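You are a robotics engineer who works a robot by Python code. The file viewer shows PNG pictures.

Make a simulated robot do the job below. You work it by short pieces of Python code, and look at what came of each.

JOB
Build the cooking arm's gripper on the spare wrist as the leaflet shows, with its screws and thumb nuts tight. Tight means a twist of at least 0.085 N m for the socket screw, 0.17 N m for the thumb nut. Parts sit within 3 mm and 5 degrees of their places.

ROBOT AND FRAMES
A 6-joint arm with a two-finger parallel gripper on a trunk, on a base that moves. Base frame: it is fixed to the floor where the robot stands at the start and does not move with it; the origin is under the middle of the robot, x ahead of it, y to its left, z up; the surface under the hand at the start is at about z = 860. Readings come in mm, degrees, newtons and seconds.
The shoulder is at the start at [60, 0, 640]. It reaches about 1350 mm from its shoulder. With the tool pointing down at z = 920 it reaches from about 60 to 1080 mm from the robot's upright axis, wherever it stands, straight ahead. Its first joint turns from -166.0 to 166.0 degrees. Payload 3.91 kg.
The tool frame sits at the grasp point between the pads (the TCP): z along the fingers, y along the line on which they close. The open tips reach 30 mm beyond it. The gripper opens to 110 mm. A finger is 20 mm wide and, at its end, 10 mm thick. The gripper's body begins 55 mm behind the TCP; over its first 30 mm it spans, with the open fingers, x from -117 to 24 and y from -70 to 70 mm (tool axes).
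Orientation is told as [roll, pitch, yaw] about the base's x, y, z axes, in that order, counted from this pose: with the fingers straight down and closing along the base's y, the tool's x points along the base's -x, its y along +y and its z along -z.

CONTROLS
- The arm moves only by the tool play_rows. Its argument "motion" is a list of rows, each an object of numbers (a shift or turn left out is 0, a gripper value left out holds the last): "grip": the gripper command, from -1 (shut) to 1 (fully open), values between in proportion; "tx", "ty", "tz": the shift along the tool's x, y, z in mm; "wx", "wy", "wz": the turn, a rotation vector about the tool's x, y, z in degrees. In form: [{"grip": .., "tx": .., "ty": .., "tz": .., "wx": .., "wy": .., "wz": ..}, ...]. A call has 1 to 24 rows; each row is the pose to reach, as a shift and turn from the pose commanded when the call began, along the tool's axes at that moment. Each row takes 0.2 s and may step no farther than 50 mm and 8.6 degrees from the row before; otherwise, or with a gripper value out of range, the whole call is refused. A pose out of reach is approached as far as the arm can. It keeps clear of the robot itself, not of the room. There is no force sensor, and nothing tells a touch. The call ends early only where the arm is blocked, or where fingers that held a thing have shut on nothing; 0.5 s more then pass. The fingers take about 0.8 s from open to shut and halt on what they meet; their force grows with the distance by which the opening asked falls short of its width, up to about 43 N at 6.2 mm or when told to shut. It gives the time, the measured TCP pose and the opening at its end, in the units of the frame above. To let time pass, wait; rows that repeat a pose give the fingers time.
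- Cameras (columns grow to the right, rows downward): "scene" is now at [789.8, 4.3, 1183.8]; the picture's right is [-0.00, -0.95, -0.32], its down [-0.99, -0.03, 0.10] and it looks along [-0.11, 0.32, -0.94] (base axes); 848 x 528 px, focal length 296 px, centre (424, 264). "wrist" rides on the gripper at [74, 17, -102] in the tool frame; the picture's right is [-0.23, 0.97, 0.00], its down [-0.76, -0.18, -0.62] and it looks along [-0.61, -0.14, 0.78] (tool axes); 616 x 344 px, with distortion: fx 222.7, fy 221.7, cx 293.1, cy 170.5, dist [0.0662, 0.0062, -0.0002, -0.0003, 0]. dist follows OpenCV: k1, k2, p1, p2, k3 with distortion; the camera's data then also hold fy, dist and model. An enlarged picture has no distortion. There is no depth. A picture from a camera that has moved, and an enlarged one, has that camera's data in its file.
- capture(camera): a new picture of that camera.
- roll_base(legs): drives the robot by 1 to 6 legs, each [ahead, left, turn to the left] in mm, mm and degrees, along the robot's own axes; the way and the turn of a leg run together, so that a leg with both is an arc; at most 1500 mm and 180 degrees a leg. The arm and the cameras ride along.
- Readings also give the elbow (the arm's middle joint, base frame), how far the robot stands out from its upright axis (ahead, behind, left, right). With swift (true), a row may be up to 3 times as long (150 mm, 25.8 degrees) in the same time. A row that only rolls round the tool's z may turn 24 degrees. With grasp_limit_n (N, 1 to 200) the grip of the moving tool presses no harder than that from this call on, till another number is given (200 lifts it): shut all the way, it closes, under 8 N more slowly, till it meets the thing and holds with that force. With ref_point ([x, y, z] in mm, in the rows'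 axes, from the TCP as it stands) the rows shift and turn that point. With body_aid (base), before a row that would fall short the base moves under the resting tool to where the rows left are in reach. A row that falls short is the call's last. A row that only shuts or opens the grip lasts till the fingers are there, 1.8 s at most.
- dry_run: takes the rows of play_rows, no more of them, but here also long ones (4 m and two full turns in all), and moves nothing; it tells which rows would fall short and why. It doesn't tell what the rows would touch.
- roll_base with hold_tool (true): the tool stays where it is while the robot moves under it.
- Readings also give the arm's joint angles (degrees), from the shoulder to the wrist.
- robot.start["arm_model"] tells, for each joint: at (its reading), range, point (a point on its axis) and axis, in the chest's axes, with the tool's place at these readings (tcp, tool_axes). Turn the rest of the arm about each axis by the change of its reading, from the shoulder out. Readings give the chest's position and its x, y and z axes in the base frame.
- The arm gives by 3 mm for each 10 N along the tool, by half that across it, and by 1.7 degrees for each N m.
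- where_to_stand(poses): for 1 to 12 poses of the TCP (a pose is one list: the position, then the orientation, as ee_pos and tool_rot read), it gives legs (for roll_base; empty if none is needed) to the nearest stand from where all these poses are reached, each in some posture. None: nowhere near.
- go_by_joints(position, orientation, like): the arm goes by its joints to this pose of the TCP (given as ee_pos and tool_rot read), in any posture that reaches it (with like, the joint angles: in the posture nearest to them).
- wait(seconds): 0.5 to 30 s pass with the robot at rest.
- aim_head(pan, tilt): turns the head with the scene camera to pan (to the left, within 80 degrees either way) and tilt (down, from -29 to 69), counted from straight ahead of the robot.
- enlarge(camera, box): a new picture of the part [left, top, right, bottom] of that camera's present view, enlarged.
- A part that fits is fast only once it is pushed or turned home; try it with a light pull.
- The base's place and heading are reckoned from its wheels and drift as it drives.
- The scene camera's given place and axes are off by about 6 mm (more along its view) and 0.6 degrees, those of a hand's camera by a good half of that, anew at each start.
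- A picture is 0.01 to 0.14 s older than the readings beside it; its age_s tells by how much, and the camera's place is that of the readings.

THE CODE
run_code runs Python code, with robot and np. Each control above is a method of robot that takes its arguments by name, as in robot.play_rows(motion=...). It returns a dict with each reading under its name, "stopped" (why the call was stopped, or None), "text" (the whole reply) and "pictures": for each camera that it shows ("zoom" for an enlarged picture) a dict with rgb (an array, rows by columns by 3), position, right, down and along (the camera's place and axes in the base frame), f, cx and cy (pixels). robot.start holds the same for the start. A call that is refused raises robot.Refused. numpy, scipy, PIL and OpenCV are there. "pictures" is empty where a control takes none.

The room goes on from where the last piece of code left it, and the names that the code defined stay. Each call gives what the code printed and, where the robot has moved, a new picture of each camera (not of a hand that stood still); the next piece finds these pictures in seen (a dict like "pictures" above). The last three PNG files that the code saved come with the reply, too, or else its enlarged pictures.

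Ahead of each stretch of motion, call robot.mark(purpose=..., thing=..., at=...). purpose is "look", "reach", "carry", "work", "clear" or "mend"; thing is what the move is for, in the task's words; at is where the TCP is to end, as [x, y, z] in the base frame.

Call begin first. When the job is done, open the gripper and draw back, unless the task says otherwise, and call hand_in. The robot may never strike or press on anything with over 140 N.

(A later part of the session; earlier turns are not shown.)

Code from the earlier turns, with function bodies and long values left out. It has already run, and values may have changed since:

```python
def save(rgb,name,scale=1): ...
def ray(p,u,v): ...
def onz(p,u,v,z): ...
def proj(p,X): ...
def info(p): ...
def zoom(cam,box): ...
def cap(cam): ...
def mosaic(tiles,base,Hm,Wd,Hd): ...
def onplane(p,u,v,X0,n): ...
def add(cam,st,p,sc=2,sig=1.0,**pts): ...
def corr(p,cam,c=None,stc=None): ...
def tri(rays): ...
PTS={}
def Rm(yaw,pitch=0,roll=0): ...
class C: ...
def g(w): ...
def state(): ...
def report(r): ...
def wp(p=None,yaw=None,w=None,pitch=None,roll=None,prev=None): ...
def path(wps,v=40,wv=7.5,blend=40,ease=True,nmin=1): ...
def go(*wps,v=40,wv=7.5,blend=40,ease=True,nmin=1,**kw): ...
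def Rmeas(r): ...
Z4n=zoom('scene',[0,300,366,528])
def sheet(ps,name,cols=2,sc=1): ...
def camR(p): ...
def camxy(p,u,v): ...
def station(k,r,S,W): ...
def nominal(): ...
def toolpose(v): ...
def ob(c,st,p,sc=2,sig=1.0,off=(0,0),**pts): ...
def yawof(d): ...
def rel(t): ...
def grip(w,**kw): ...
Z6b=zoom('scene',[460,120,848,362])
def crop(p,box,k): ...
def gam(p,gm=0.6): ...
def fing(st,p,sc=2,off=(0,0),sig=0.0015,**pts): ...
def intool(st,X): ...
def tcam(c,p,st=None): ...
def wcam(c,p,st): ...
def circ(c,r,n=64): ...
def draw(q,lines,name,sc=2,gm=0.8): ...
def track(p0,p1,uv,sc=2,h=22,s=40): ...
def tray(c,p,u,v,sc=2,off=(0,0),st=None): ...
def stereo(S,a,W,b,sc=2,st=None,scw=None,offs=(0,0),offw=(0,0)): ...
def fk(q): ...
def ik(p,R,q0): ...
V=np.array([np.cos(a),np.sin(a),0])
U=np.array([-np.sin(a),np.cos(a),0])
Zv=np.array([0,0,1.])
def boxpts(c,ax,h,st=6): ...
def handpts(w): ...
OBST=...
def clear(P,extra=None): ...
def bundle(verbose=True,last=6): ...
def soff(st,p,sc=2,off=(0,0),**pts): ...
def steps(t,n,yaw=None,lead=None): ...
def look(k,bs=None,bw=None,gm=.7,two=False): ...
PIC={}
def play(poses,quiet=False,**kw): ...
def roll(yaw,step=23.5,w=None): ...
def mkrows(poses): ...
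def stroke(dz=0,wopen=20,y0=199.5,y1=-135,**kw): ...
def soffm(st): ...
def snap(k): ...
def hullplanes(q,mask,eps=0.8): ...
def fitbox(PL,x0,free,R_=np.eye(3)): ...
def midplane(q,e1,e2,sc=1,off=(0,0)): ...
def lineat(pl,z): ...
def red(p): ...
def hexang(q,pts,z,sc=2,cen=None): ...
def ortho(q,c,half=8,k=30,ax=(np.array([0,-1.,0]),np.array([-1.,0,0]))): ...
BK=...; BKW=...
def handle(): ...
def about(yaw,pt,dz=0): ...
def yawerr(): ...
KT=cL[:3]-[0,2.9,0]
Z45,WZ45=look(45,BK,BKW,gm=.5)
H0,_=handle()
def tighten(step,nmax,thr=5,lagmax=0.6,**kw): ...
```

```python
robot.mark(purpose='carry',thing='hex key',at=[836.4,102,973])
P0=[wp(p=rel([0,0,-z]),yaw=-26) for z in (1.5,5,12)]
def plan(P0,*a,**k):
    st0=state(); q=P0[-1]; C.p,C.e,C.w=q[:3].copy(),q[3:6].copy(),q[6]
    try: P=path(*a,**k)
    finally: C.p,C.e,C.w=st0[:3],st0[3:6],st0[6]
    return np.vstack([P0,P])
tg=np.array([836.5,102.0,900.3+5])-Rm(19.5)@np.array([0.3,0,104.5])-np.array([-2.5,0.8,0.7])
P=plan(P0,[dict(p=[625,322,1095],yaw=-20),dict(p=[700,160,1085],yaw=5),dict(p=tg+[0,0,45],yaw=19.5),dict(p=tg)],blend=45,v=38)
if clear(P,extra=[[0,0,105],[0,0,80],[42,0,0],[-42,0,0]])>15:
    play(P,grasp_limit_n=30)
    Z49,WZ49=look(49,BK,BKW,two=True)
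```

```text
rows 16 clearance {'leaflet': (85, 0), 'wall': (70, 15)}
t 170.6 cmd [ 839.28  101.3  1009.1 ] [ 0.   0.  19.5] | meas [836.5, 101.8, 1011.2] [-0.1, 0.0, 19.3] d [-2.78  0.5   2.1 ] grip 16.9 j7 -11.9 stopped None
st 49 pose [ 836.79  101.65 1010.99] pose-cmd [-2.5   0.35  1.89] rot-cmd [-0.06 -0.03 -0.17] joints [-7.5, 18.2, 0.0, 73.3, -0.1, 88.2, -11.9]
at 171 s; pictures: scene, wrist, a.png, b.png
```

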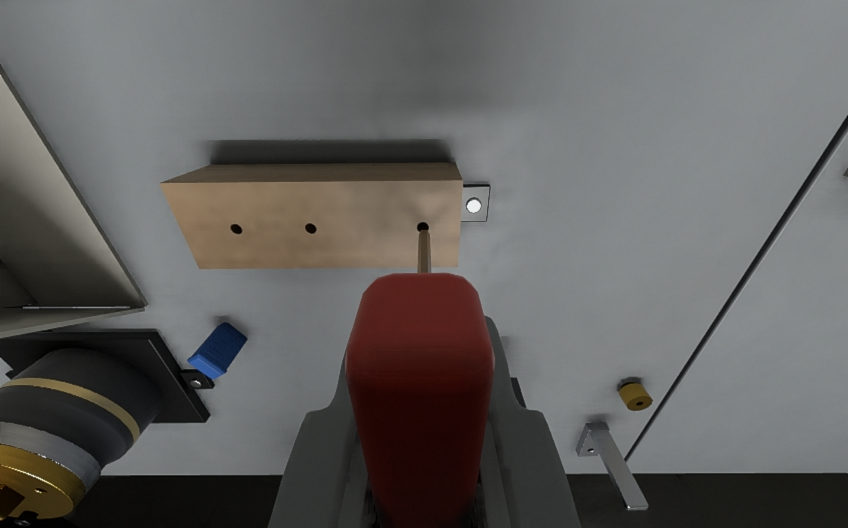

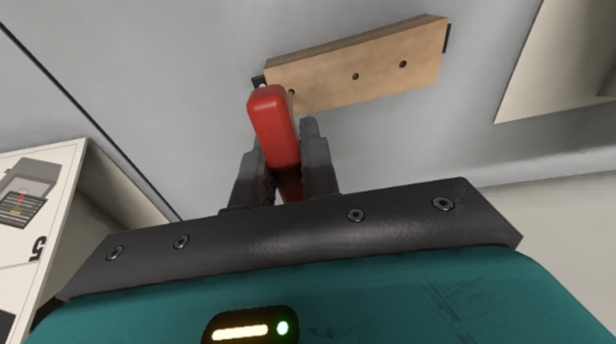

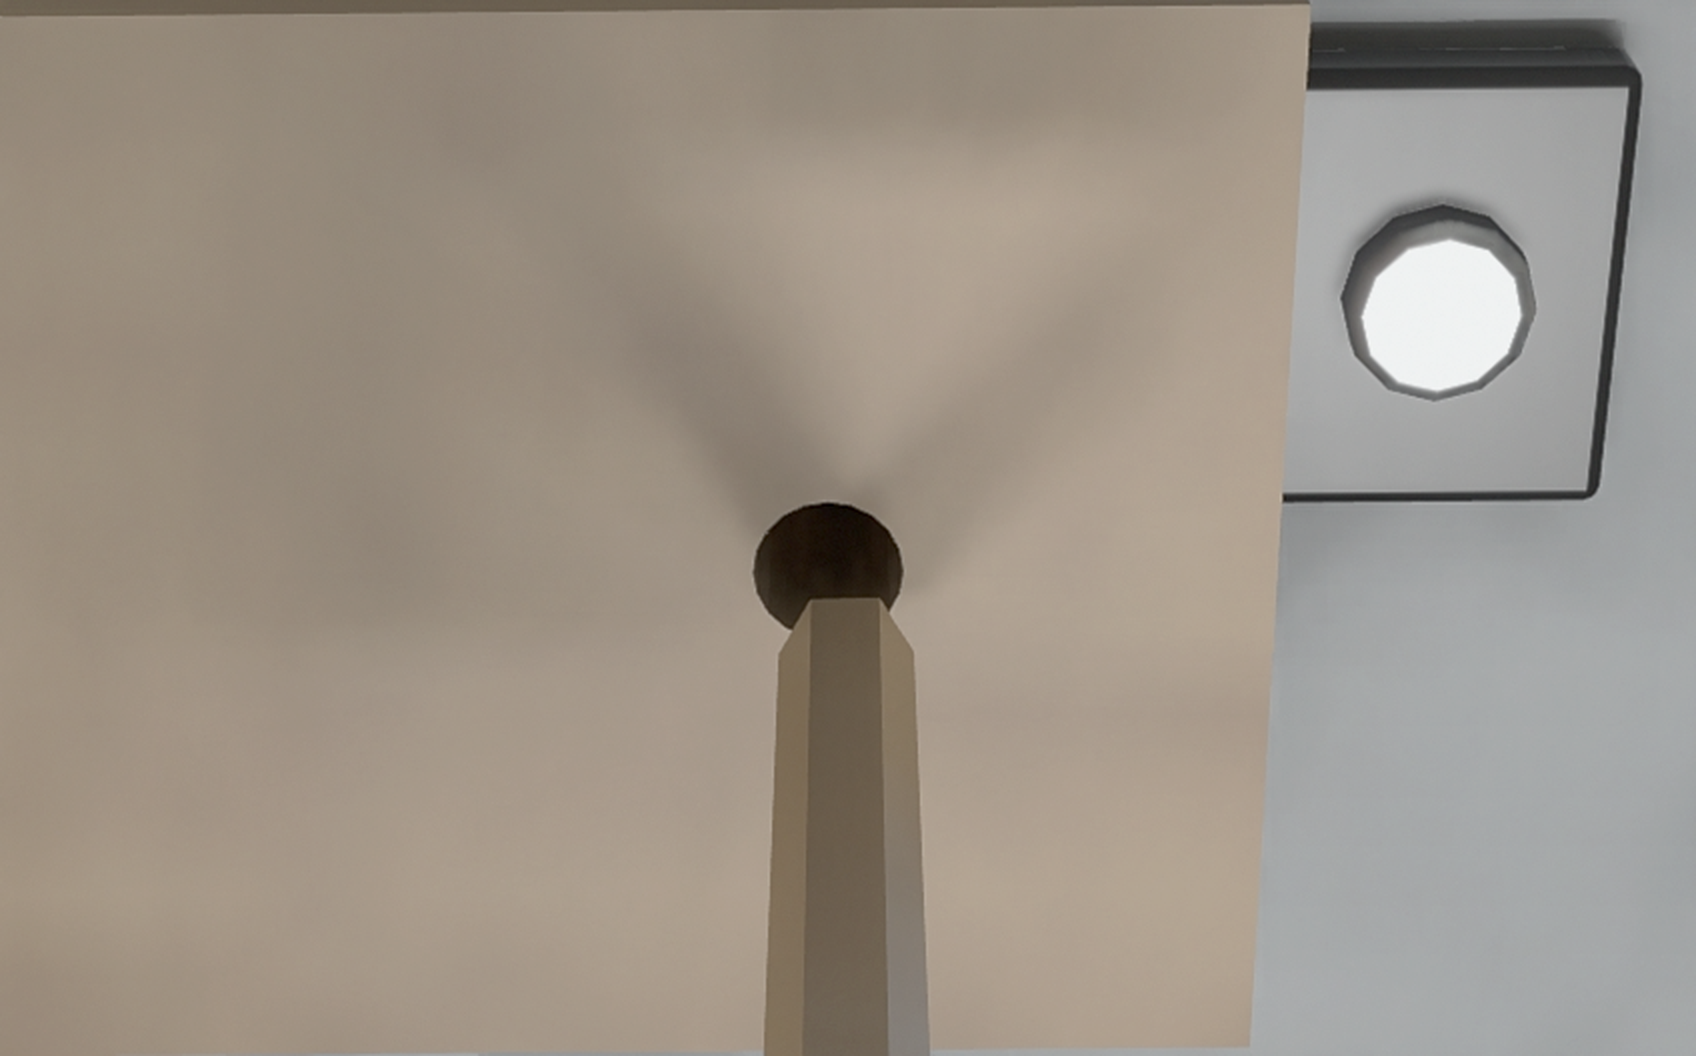

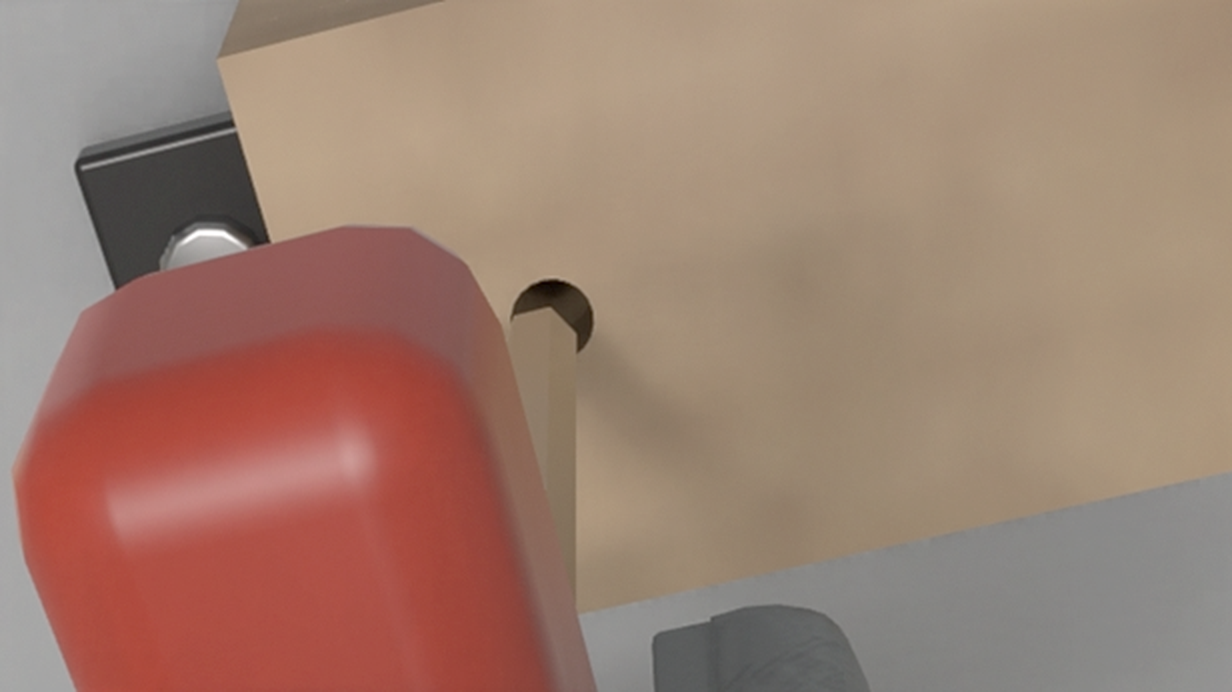

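```python
so=stereo(Z49,(828.5,571),WZ49,(552.5,320),st=49); cL=stereo(Z49,(779,654),WZ49,(577,334),st=49); KT=cL[:3]-[0,2.9,0]; d=so[:3]-KT; print(so,cL,d)
play([wp(p=rel([d[0]*.4,d[1]*.4,z])) for z in (1.5,3,d[2]-1.8)])
Z50,WZ50=look(50,BK,BKW,two=True)
```

```text
[ -0.08   0.87 111.18   0.17] [  0.74   3.02 104.32   0.26] [-0.82  0.75  6.86]
t 171.5 cmd [ 839.49  101.69 1004.04] [ 0.   0.  19.5] | meas [836.2, 100.8, 1006.1] [-0.1, 0.0, 19.3] d [-3.29 -0.89  2.06] grip 16.9 j7 -11.9 stopped None
st 50 pose [ 837.23  101.08 1005.76] pose-cmd [-2.26 -0.61  1.72] rot-cmd [-0.05 -0.03 -0.2 ] joints [-7.5, 18.3, 0.0, 73.8, -0.1, 87.7, -11.9]
at 171 s; pictures: scene, wrist, a.png, b.png
```

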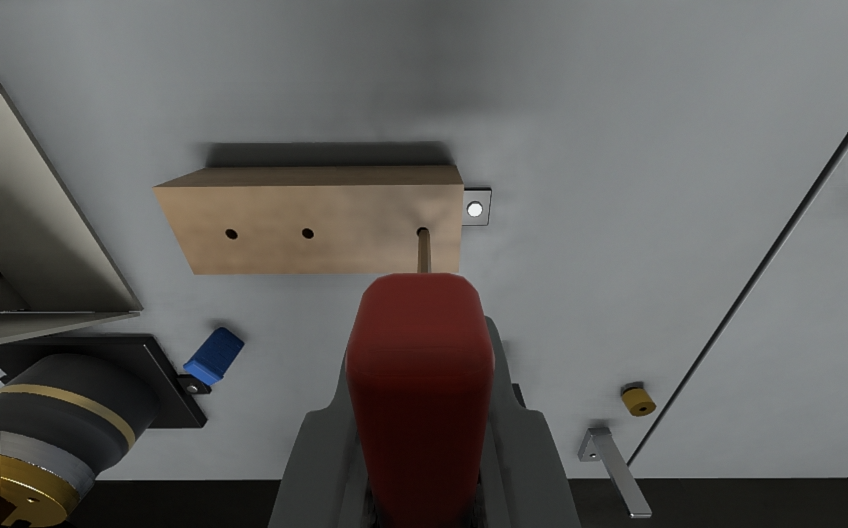

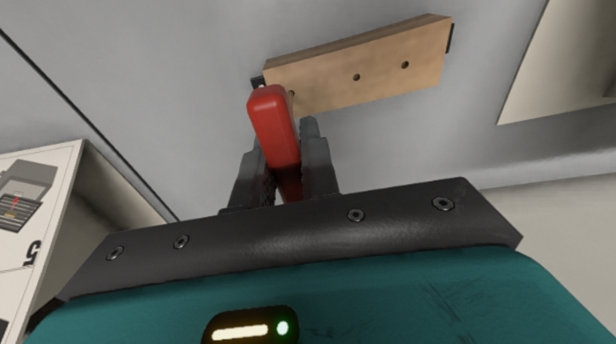

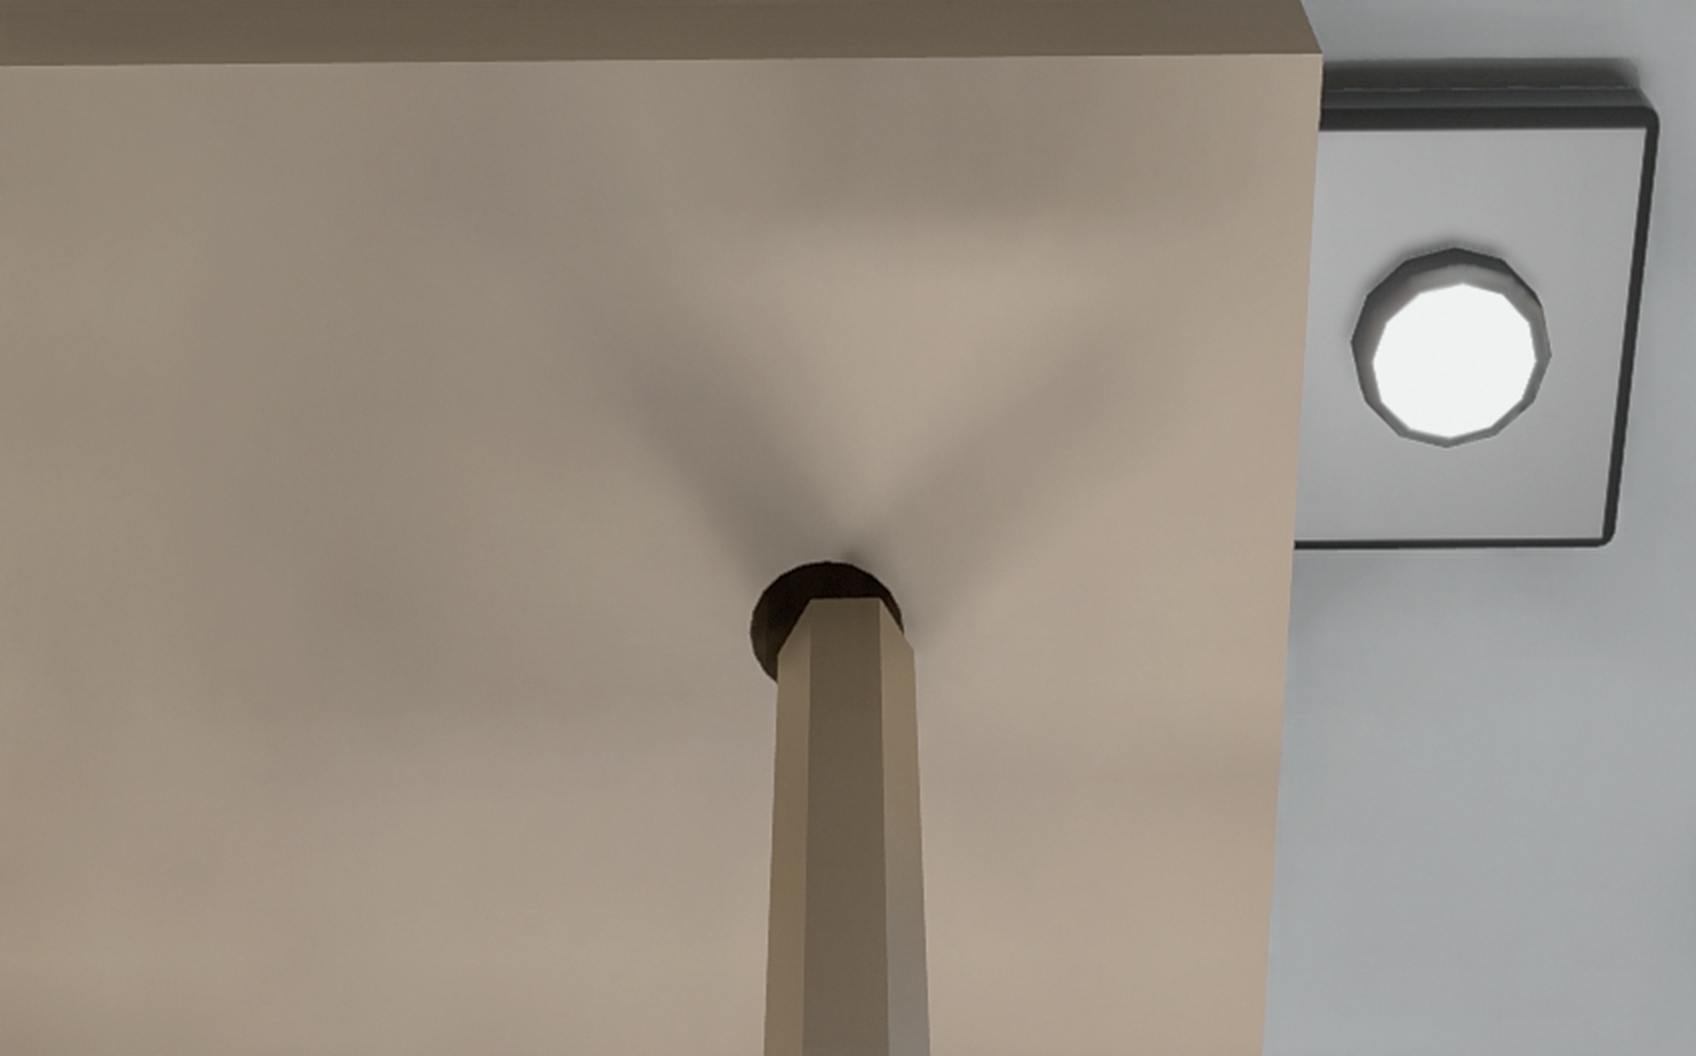

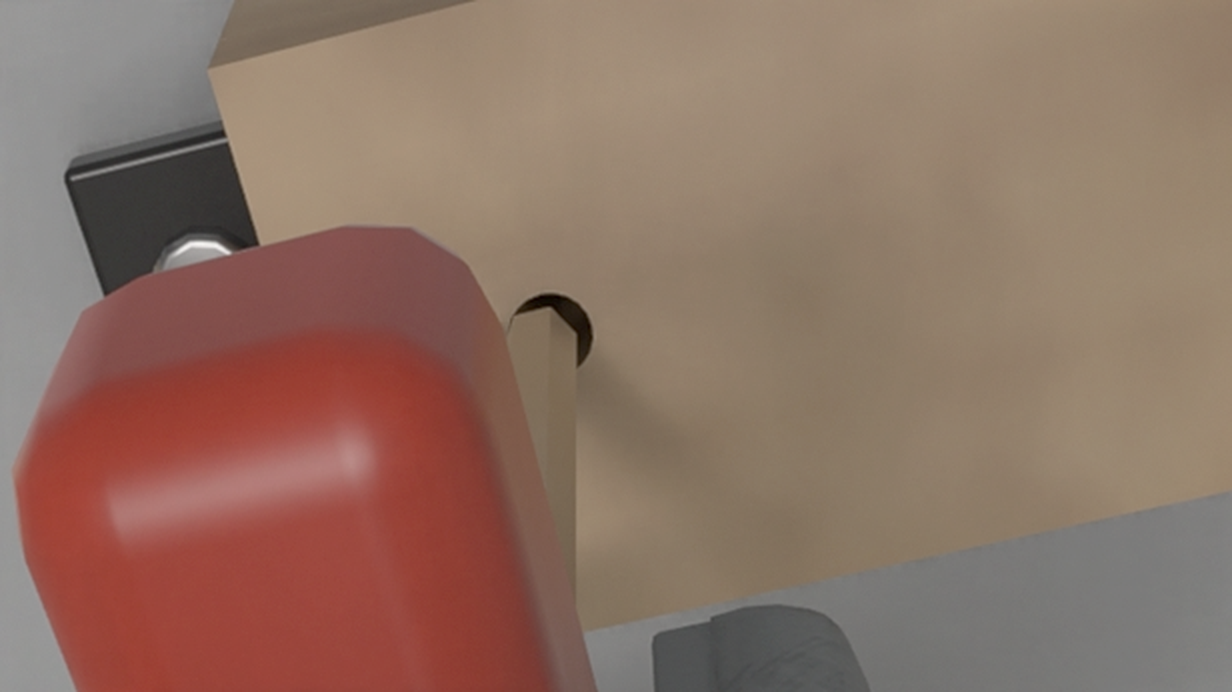

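```python
play([wp(p=rel([-0.1,y,z])) for y,z in ((0.5,0.2),(0.9,0.8),(0.9,2.2),(0.9,4.5))])
Z51,WZ51=look(51,BK,BKW)
```

```text
t 172.5 cmd [839.28 102.57 999.54] [ 0.   0.  19.5] | meas [837.0, 103.5, 1000.8] [-0.1, 0.0, 19.3] d [-2.28  0.93  1.26] grip 16.9 j7 -11.8 stopped None
st 51 pose [ 837.02  103.11 1001.38] pose-cmd [-2.27  0.54  1.84] rot-cmd [-0.07  0.02 -0.19] joints [-7.6, 18.3, 0.0, 74.2, -0.1, 87.3, -11.8]
a.png cell 900 600
at 173 s; pictures: scene, wrist, a.png
```

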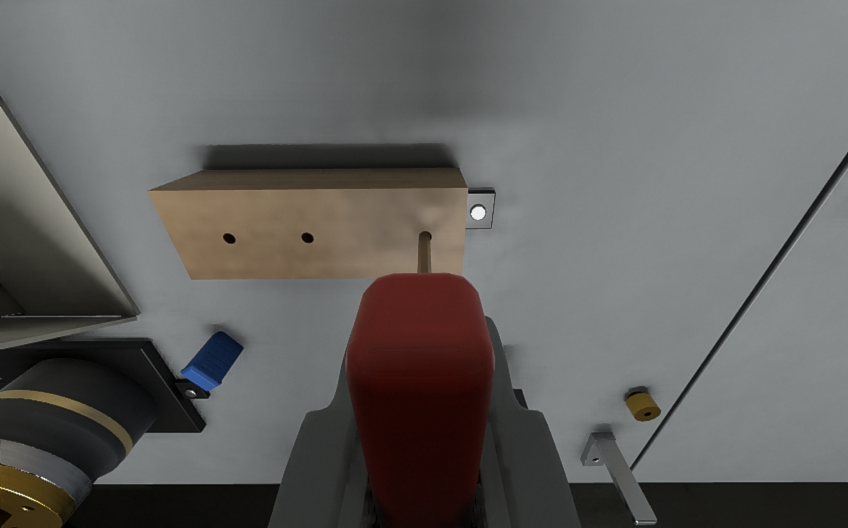

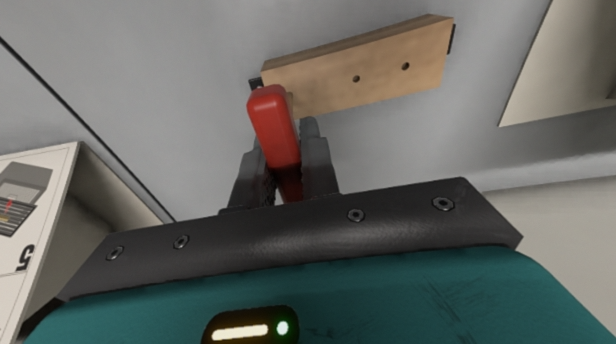

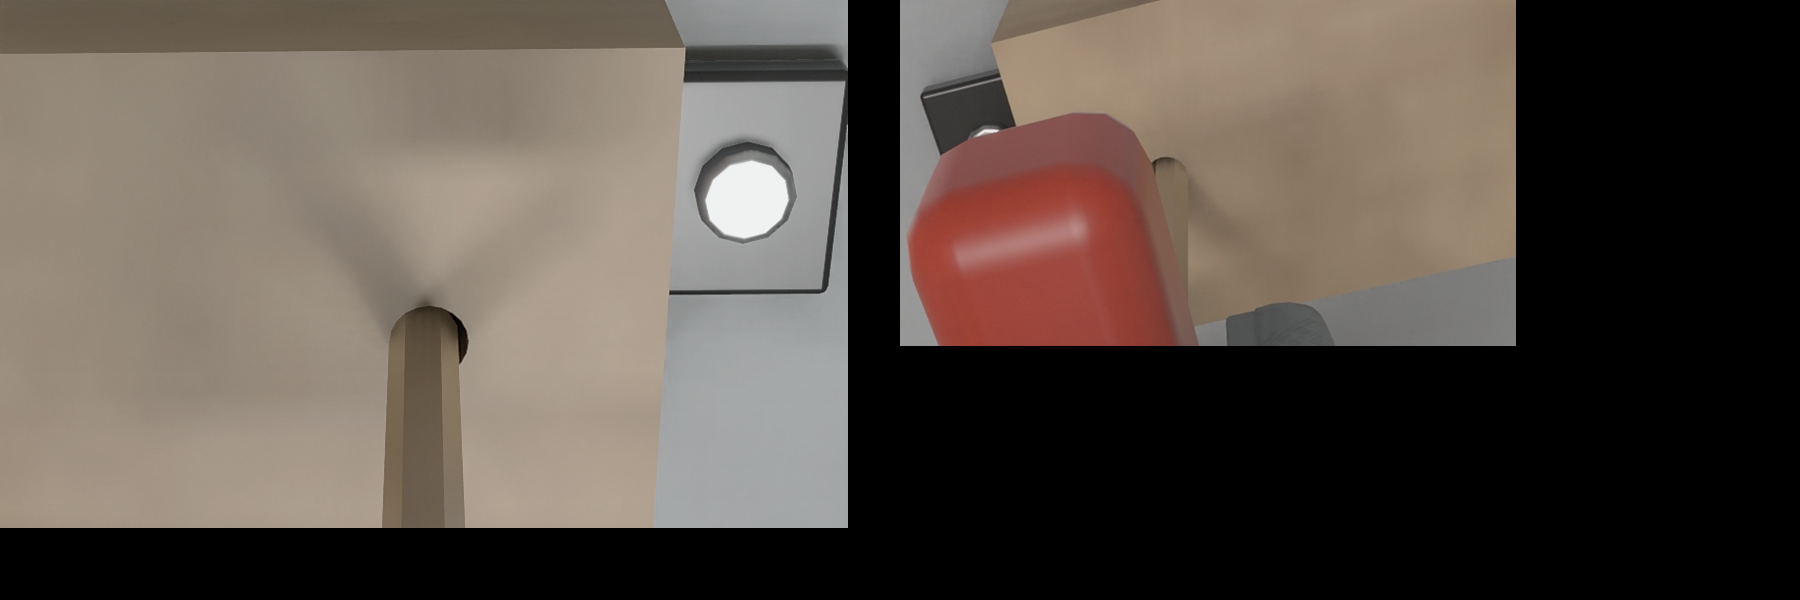

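```python
go(dict(p=rel([0,-0.3,28.3])),v=14)
print(C.last['ee_pos'])
if C.last['ee_pos'][2]<975.5:
    robot.mark(purpose='clear',thing='hex key',at=[837,102,1035])
    OBST['key']=boxpts([836,101.5,976],[V,U,Zv],[45,11,10],3)
    BC=np.mean([PTS[k] for k in ('bFL','bFR','bNL','bNR')],0); by=yawof(PTS['bFL']+PTS['bFR']-PTS['bNL']-PTS['bNR']); print(BC,by)
    play([wp(w=40)],quiet=True)
    P=path([dict(p=C.p+[0,0,75],w=44),dict(p=[BC[0]+1.5,BC[1],1035],yaw=by,w=72),dict(p=[BC[0]+1.5,BC[1],975])],blend=35)
    if clear(P)>5:
        robot.mark(purpose='reach',thing='gripper body',at=[BC[0],BC[1],931]); play(P)
        Z52,WZ52=look(52,[104,30,744,428],[120,0,460,190],two=True)
```

```text
t 173.7 cmd [839.38 102.29 971.24] [ 0.   0.  19.5] | meas [838.3, 102.6, 971.8] [-0.1, 0.0, 19.3] d [-1.08  0.31  0.56] grip 16.9 j7 -11.7 stopped None
[838.3, 102.6, 971.8]
[654.1   -9.46 915.76] 16.264065321880732
rows 10 clearance {'wall': (70, 1), 'key': (9, 0)}
t 177.5 cmd [655.6   -9.46 975.  ] [ 0.    0.   16.26] | meas [656.1, -9.6, 974.4] [0.0, -0.1, 16.3] d [ 0.5  -0.14 -0.6 ] grip 71.9 j7 -17.2 stopped None
st 52 pose [656.12  -9.23 975.29] pose-cmd [0.52 0.23 0.29] rot-cmd [ 0.12 -0.07  0.04] joints [0.9, -0.1, 0.0, 100.1, 0.1, 79.8, -17.2]
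at 177 s; pictures: scene, wrist, a.png, b.png
```

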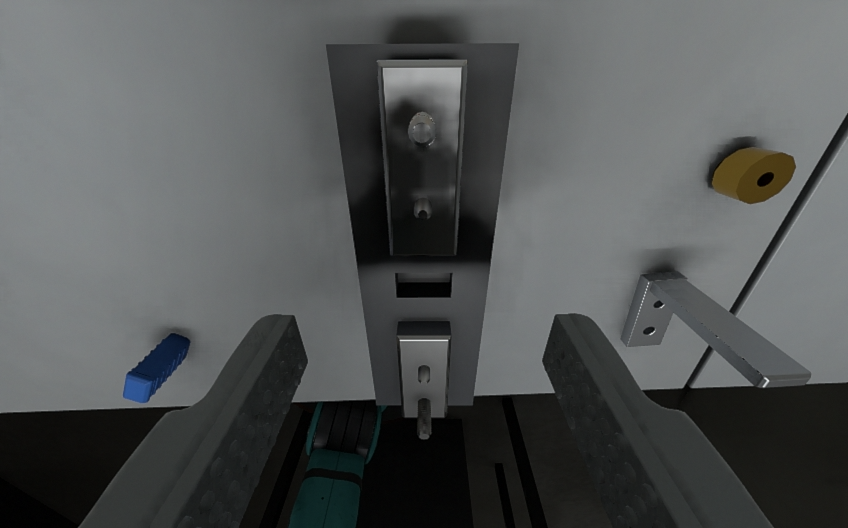

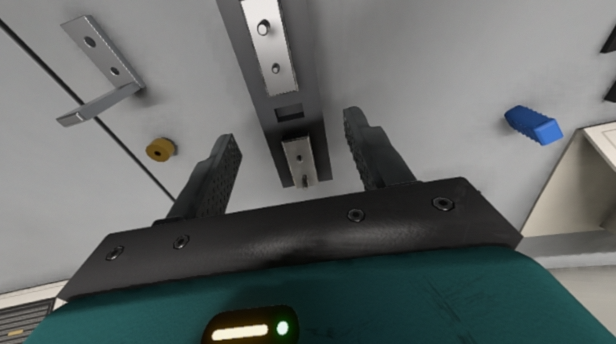

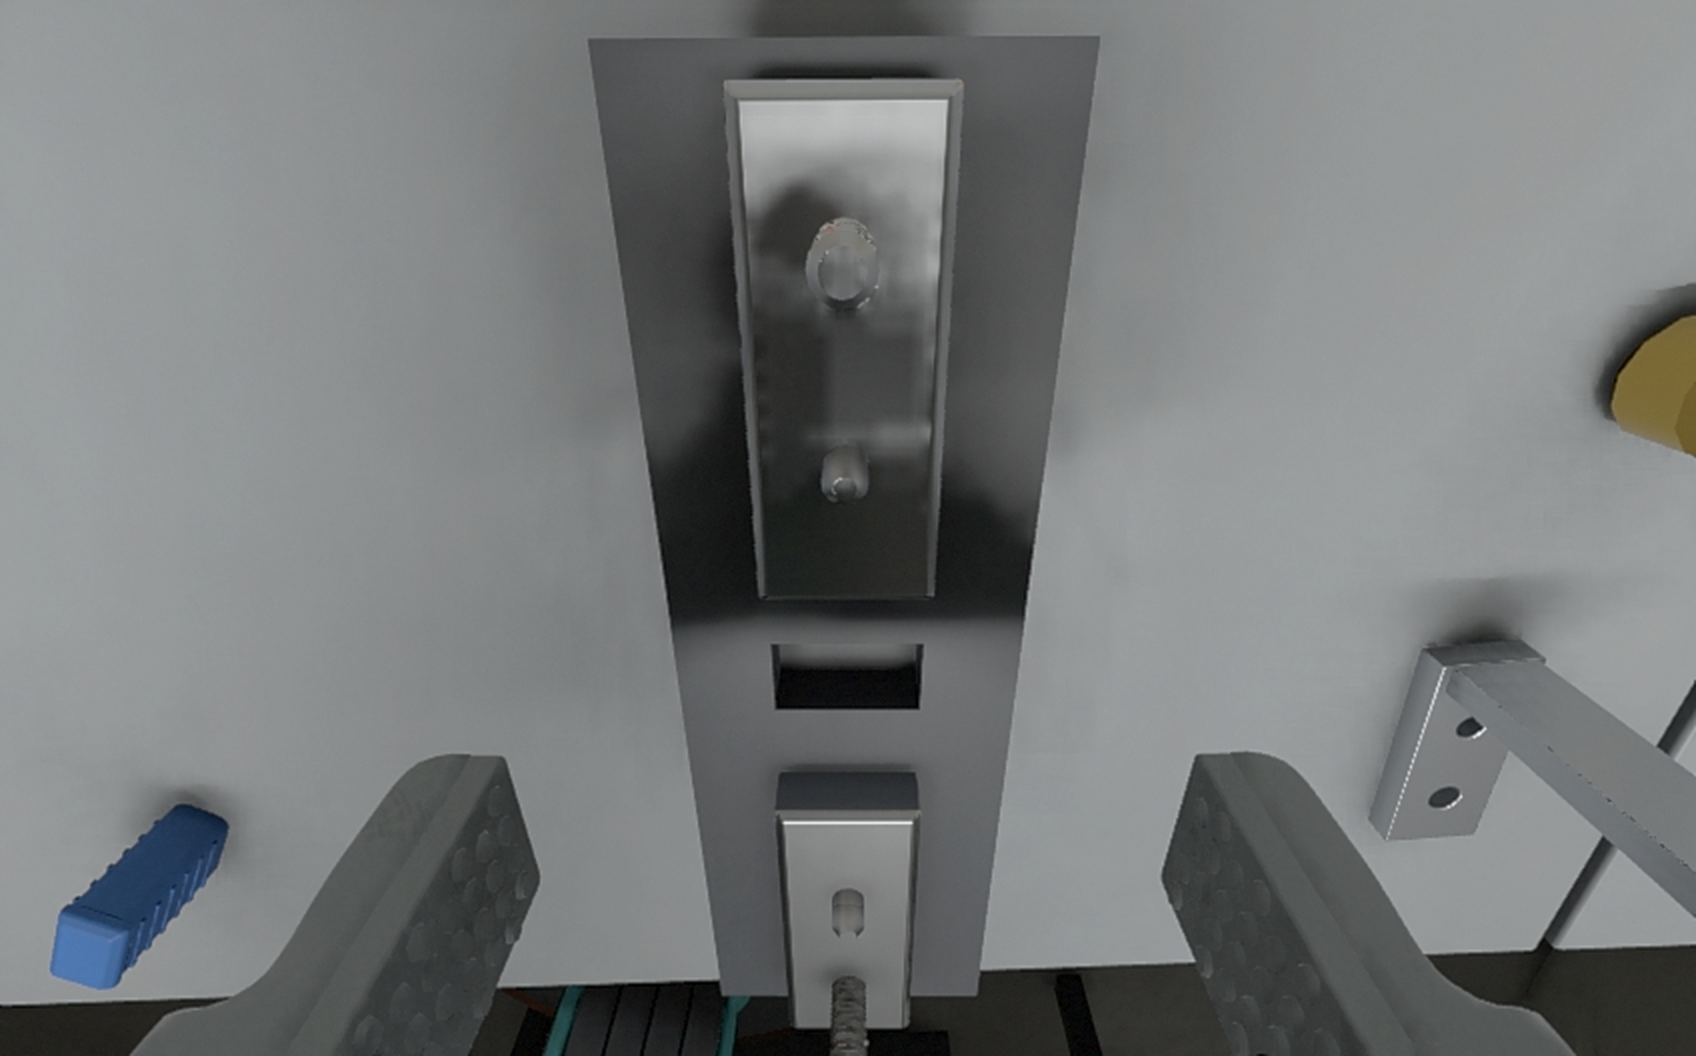

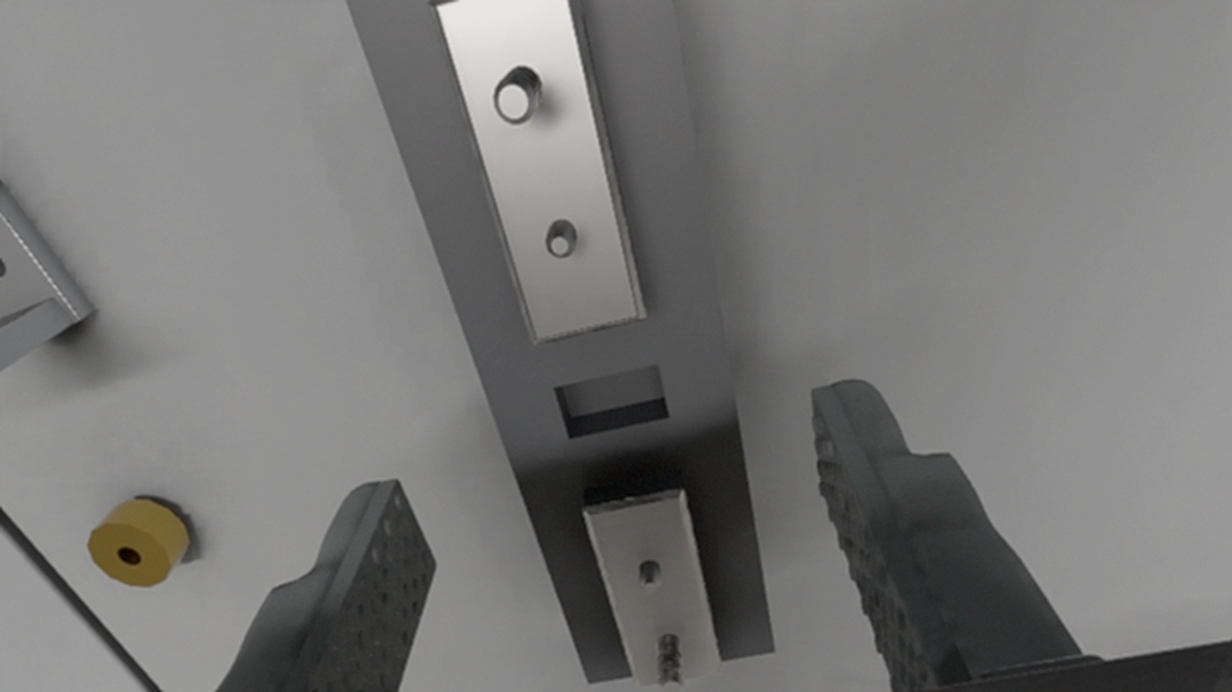

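```python
Z52f=zoom('scene',[600,250,848,404]); WZ52f=zoom('wrist',[10,10,230,133]); Z52n=zoom('scene',[680,130,821,218]); Z52p=zoom('scene',[90,322,231,410]); WZ52p=zoom('wrist',[480,95,583,153])
pr=dict(bFL=((588,39),(774,652)),bFR=((1100,36),(586,683)),sFL=((771,644),(669,417)),sFR=((924,644),(569,438)),sNL=((775,709),(658,365)),sNR=((920,709),(554,387)),pinF=((845,488),(650,576)),pinN=((848,932),(560,245)))
Bt={k:stereo(Z52,a,WZ52,b,st=52) for k,(a,b) in pr.items()}
for k,v in Bt.items(): print(k,v)
q=tcam('s',Z52,52); zt=np.mean([Bt[k][2] for k in ('sFL','sFR','sNL','sNR')]); print(onz(q,721/2,996/2,zt),onz(q,977/2,996/2,zt))
print('studN',stereo(PIC[52][0],(424.7,436.5),WZ52,(514,103),sc=1,scw=2,st=52))
cB=np.mean([Bt[k][:3] for k in ('sFL','sFR','sNL','sNR')],0); print(cB)
print('bar bottom',tri([ray(wcam('s',Z6b,6),633,26),ray(wcam('s',Z4n,4),153,49)]))
sheet([gam(Z52f,.7),gam(WZ52f,.7),gam(Z52p,.7),gam(WZ52p,.7),gam(Z52n,.7)],'a.png')
```

```text
bFL [-74.09  25.02  60.58   0.17]
bFR [-74.13 -25.21  61.25   0.21]
sFL [-3.97 11.17 60.3   0.11]
sFR [ -3.87 -10.66  60.33   0.34]
sNL [ 7.58 11.21 60.16  0.11]
sNR [  7.8  -10.59  60.34   0.3 ]
pinF [-33.14   0.39  46.18   0.39]
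pinN [37.73  0.34 43.82  0.12]
[78.54 25.65 60.28] [ 78.69 -24.93  60.28]
studN [59.63  0.32 33.93  0.44]
[ 1.88  0.28 60.28]
bar bottom (array([720.63,  35.37, 890.4 ]), [0.4619412986414839, 0.461941298641521])
a.png cell 900 600
at 177 s; pictures: a.png
```

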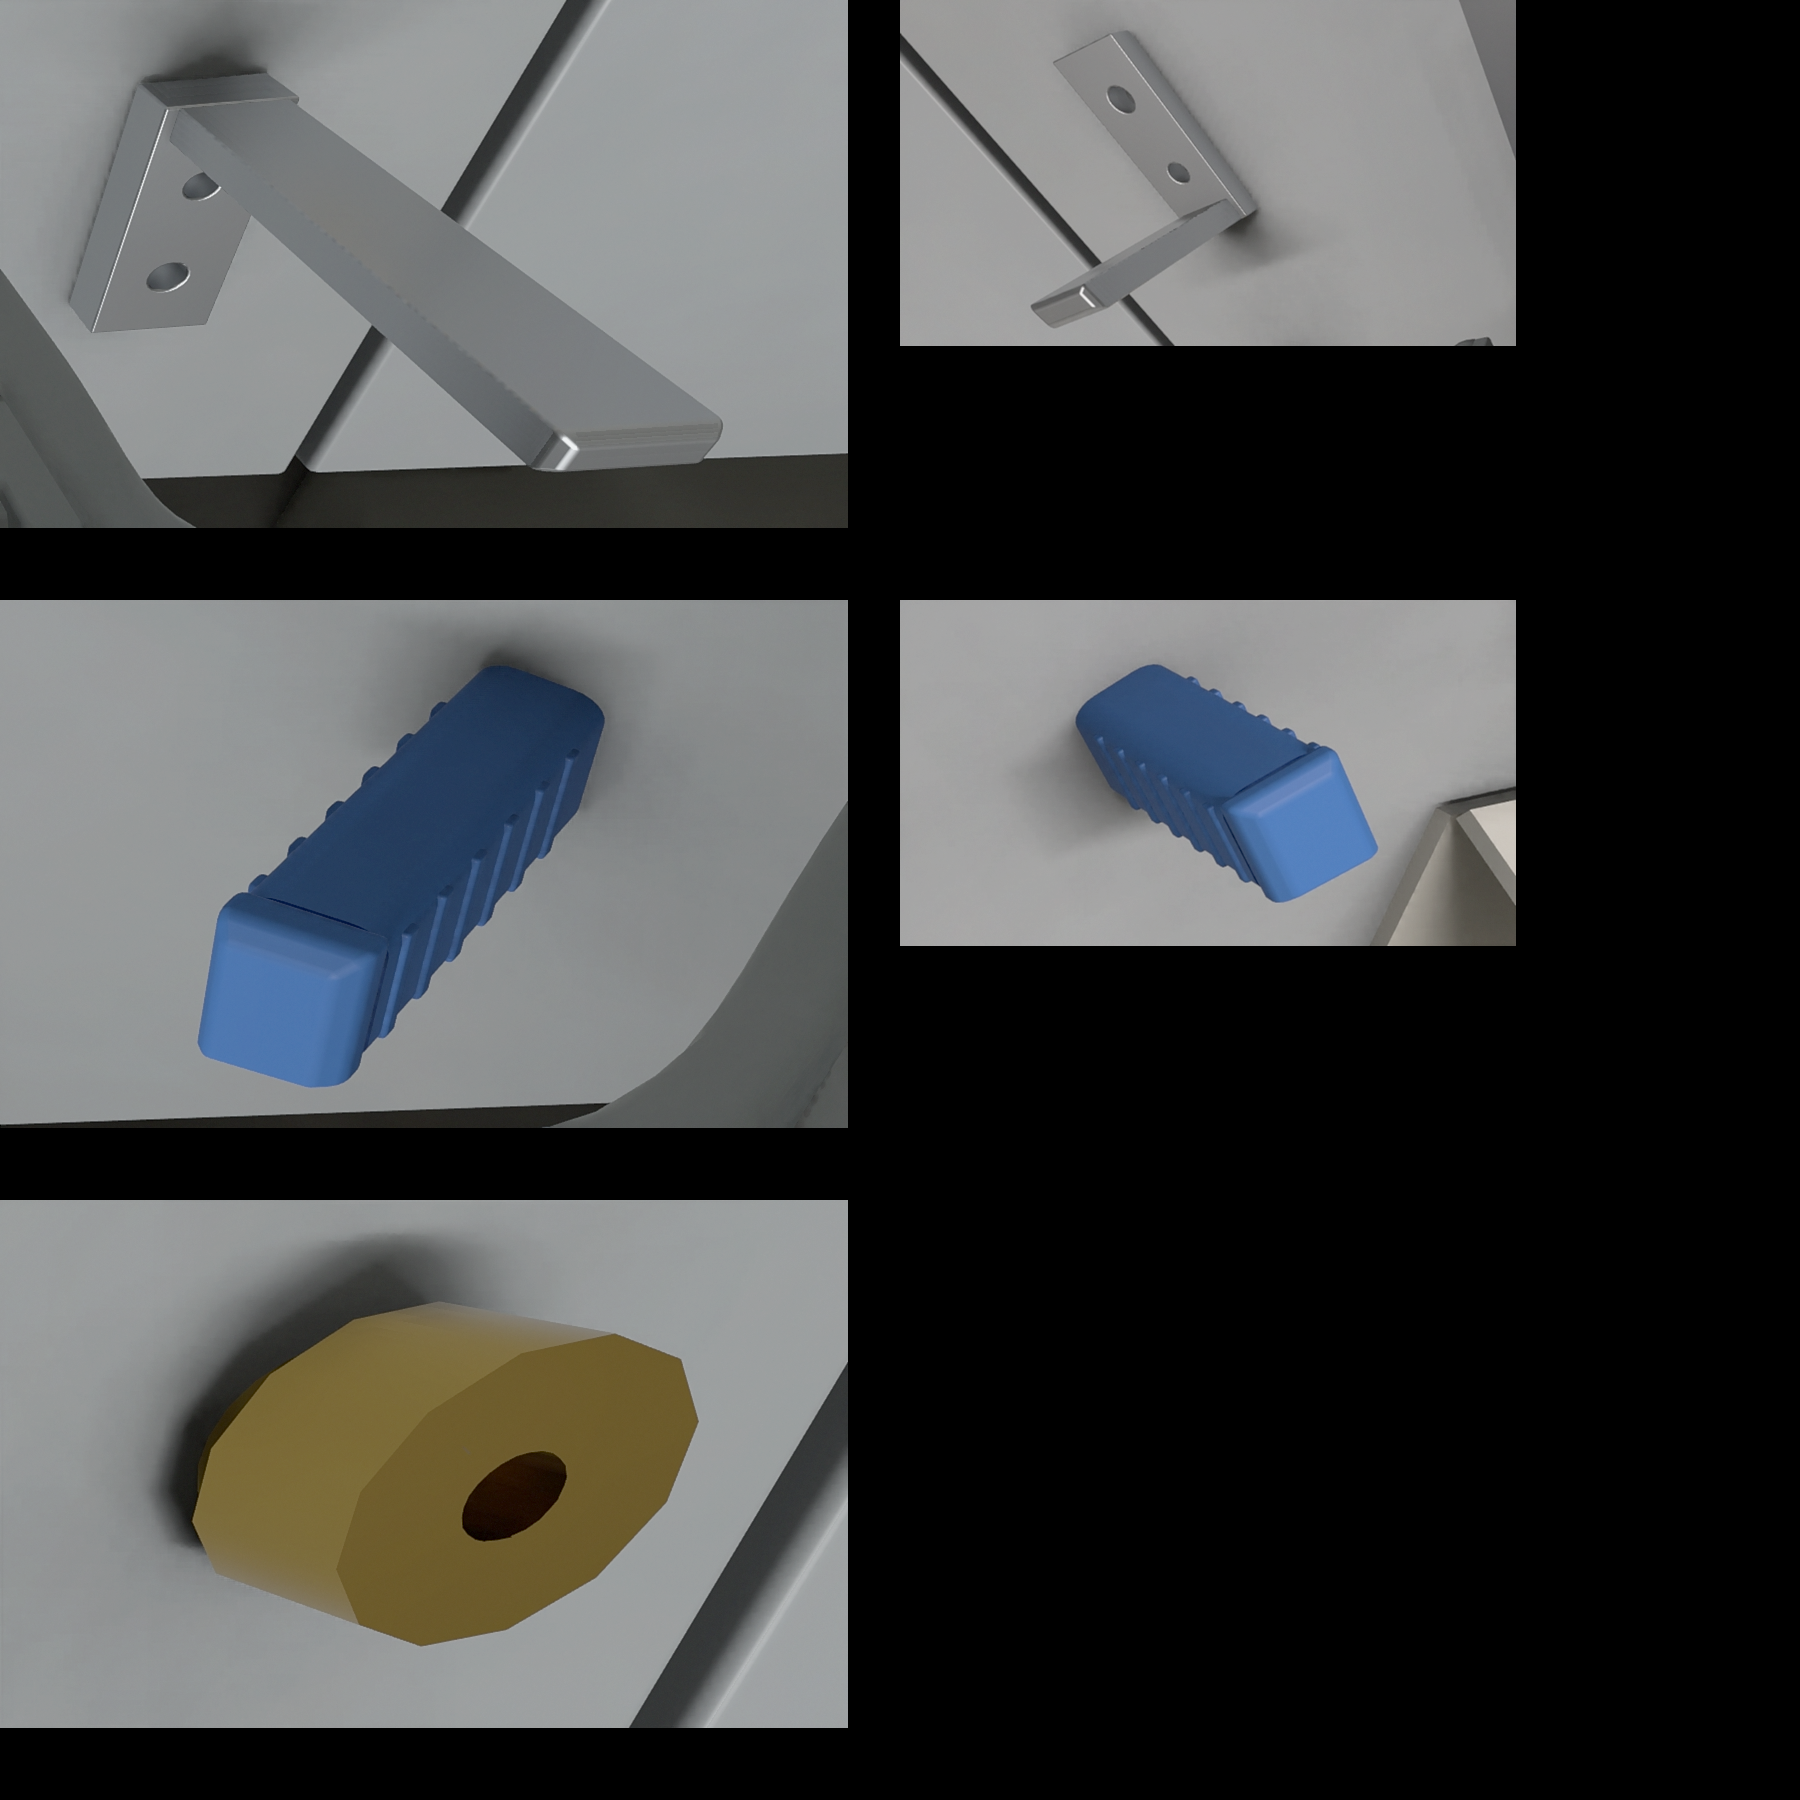

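```python
P=list(path([dict(p=rel([1.0,0.1,46.3]),w=64)],v=22)); P.append(wp(prev=P[-1],w=0))
r=play(P,grasp_limit_n=200)
Z53,WZ53=look(53,[224,200,624,449],[180,60,400,183])
WC=np.array([577.5,323.35,951.8])
if 47<r['grip_width']<52:
    robot.mark(purpose='carry',thing='gripper body',at=[577.5,323.4,1021])
    tg=WC+[0,0,14+55.5+14+5]-np.array([-2,1.3,0])
    P=path([dict(p=C.p+[0,0,90],yaw=24),dict(p=[610,130,1066],yaw=65),dict(p=tg+[0,0,26],yaw=107),dict(p=tg,yaw=109.5)],blend=50,v=34,wv=8)
    if clear(P,extra=boxpts([0,0,41],np.eye(3),[76,25,28],10))>15:
        play(P); Z54,WZ54=look(54,[224,200,624,449],[180,60,400,183],two=True)
```

```text
t 179.5 cmd [654.61  -9.64 928.7 ] [ 0.    0.   16.26] | meas [651.7, -9.0, 930.8] [0.1, 0.0, 16.3] d [-2.91  0.64  2.1 ] grip 49.9 j7 -17.4 stopped None
st 53 pose [651.25  -9.46 930.71] pose-cmd [-3.36  0.18  2.01] rot-cmd [0.18 0.03 0.06] joints [1.0, 0.1, 0.0, 104.7, 0.2, 75.1, -17.4]
a.png cell 900 600
rows 16 clearance {'leaflet': (104, 15), 'key': (68, 0)}
t 183.6 cmd [ 579.5   322.05 1040.3 ] [  0.    0.  109.5] | meas [577.5, 324.0, 1041.1] [0.3, 0.3, 109.2] d [-2.    1.95  0.8 ] grip 49.9 j7 -77.2 stopped None
st 54 pose [ 577.27  324.02 1041.54] pose-cmd [-2.23  1.97  1.24] rot-cmd [-0.32  0.16 -0.21] joints [-32.1, 1.2, 0.0, 91.8, -0.2, 87.1, -77.2]
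at 184 s; pictures: scene, wrist, a.png, b.png
```

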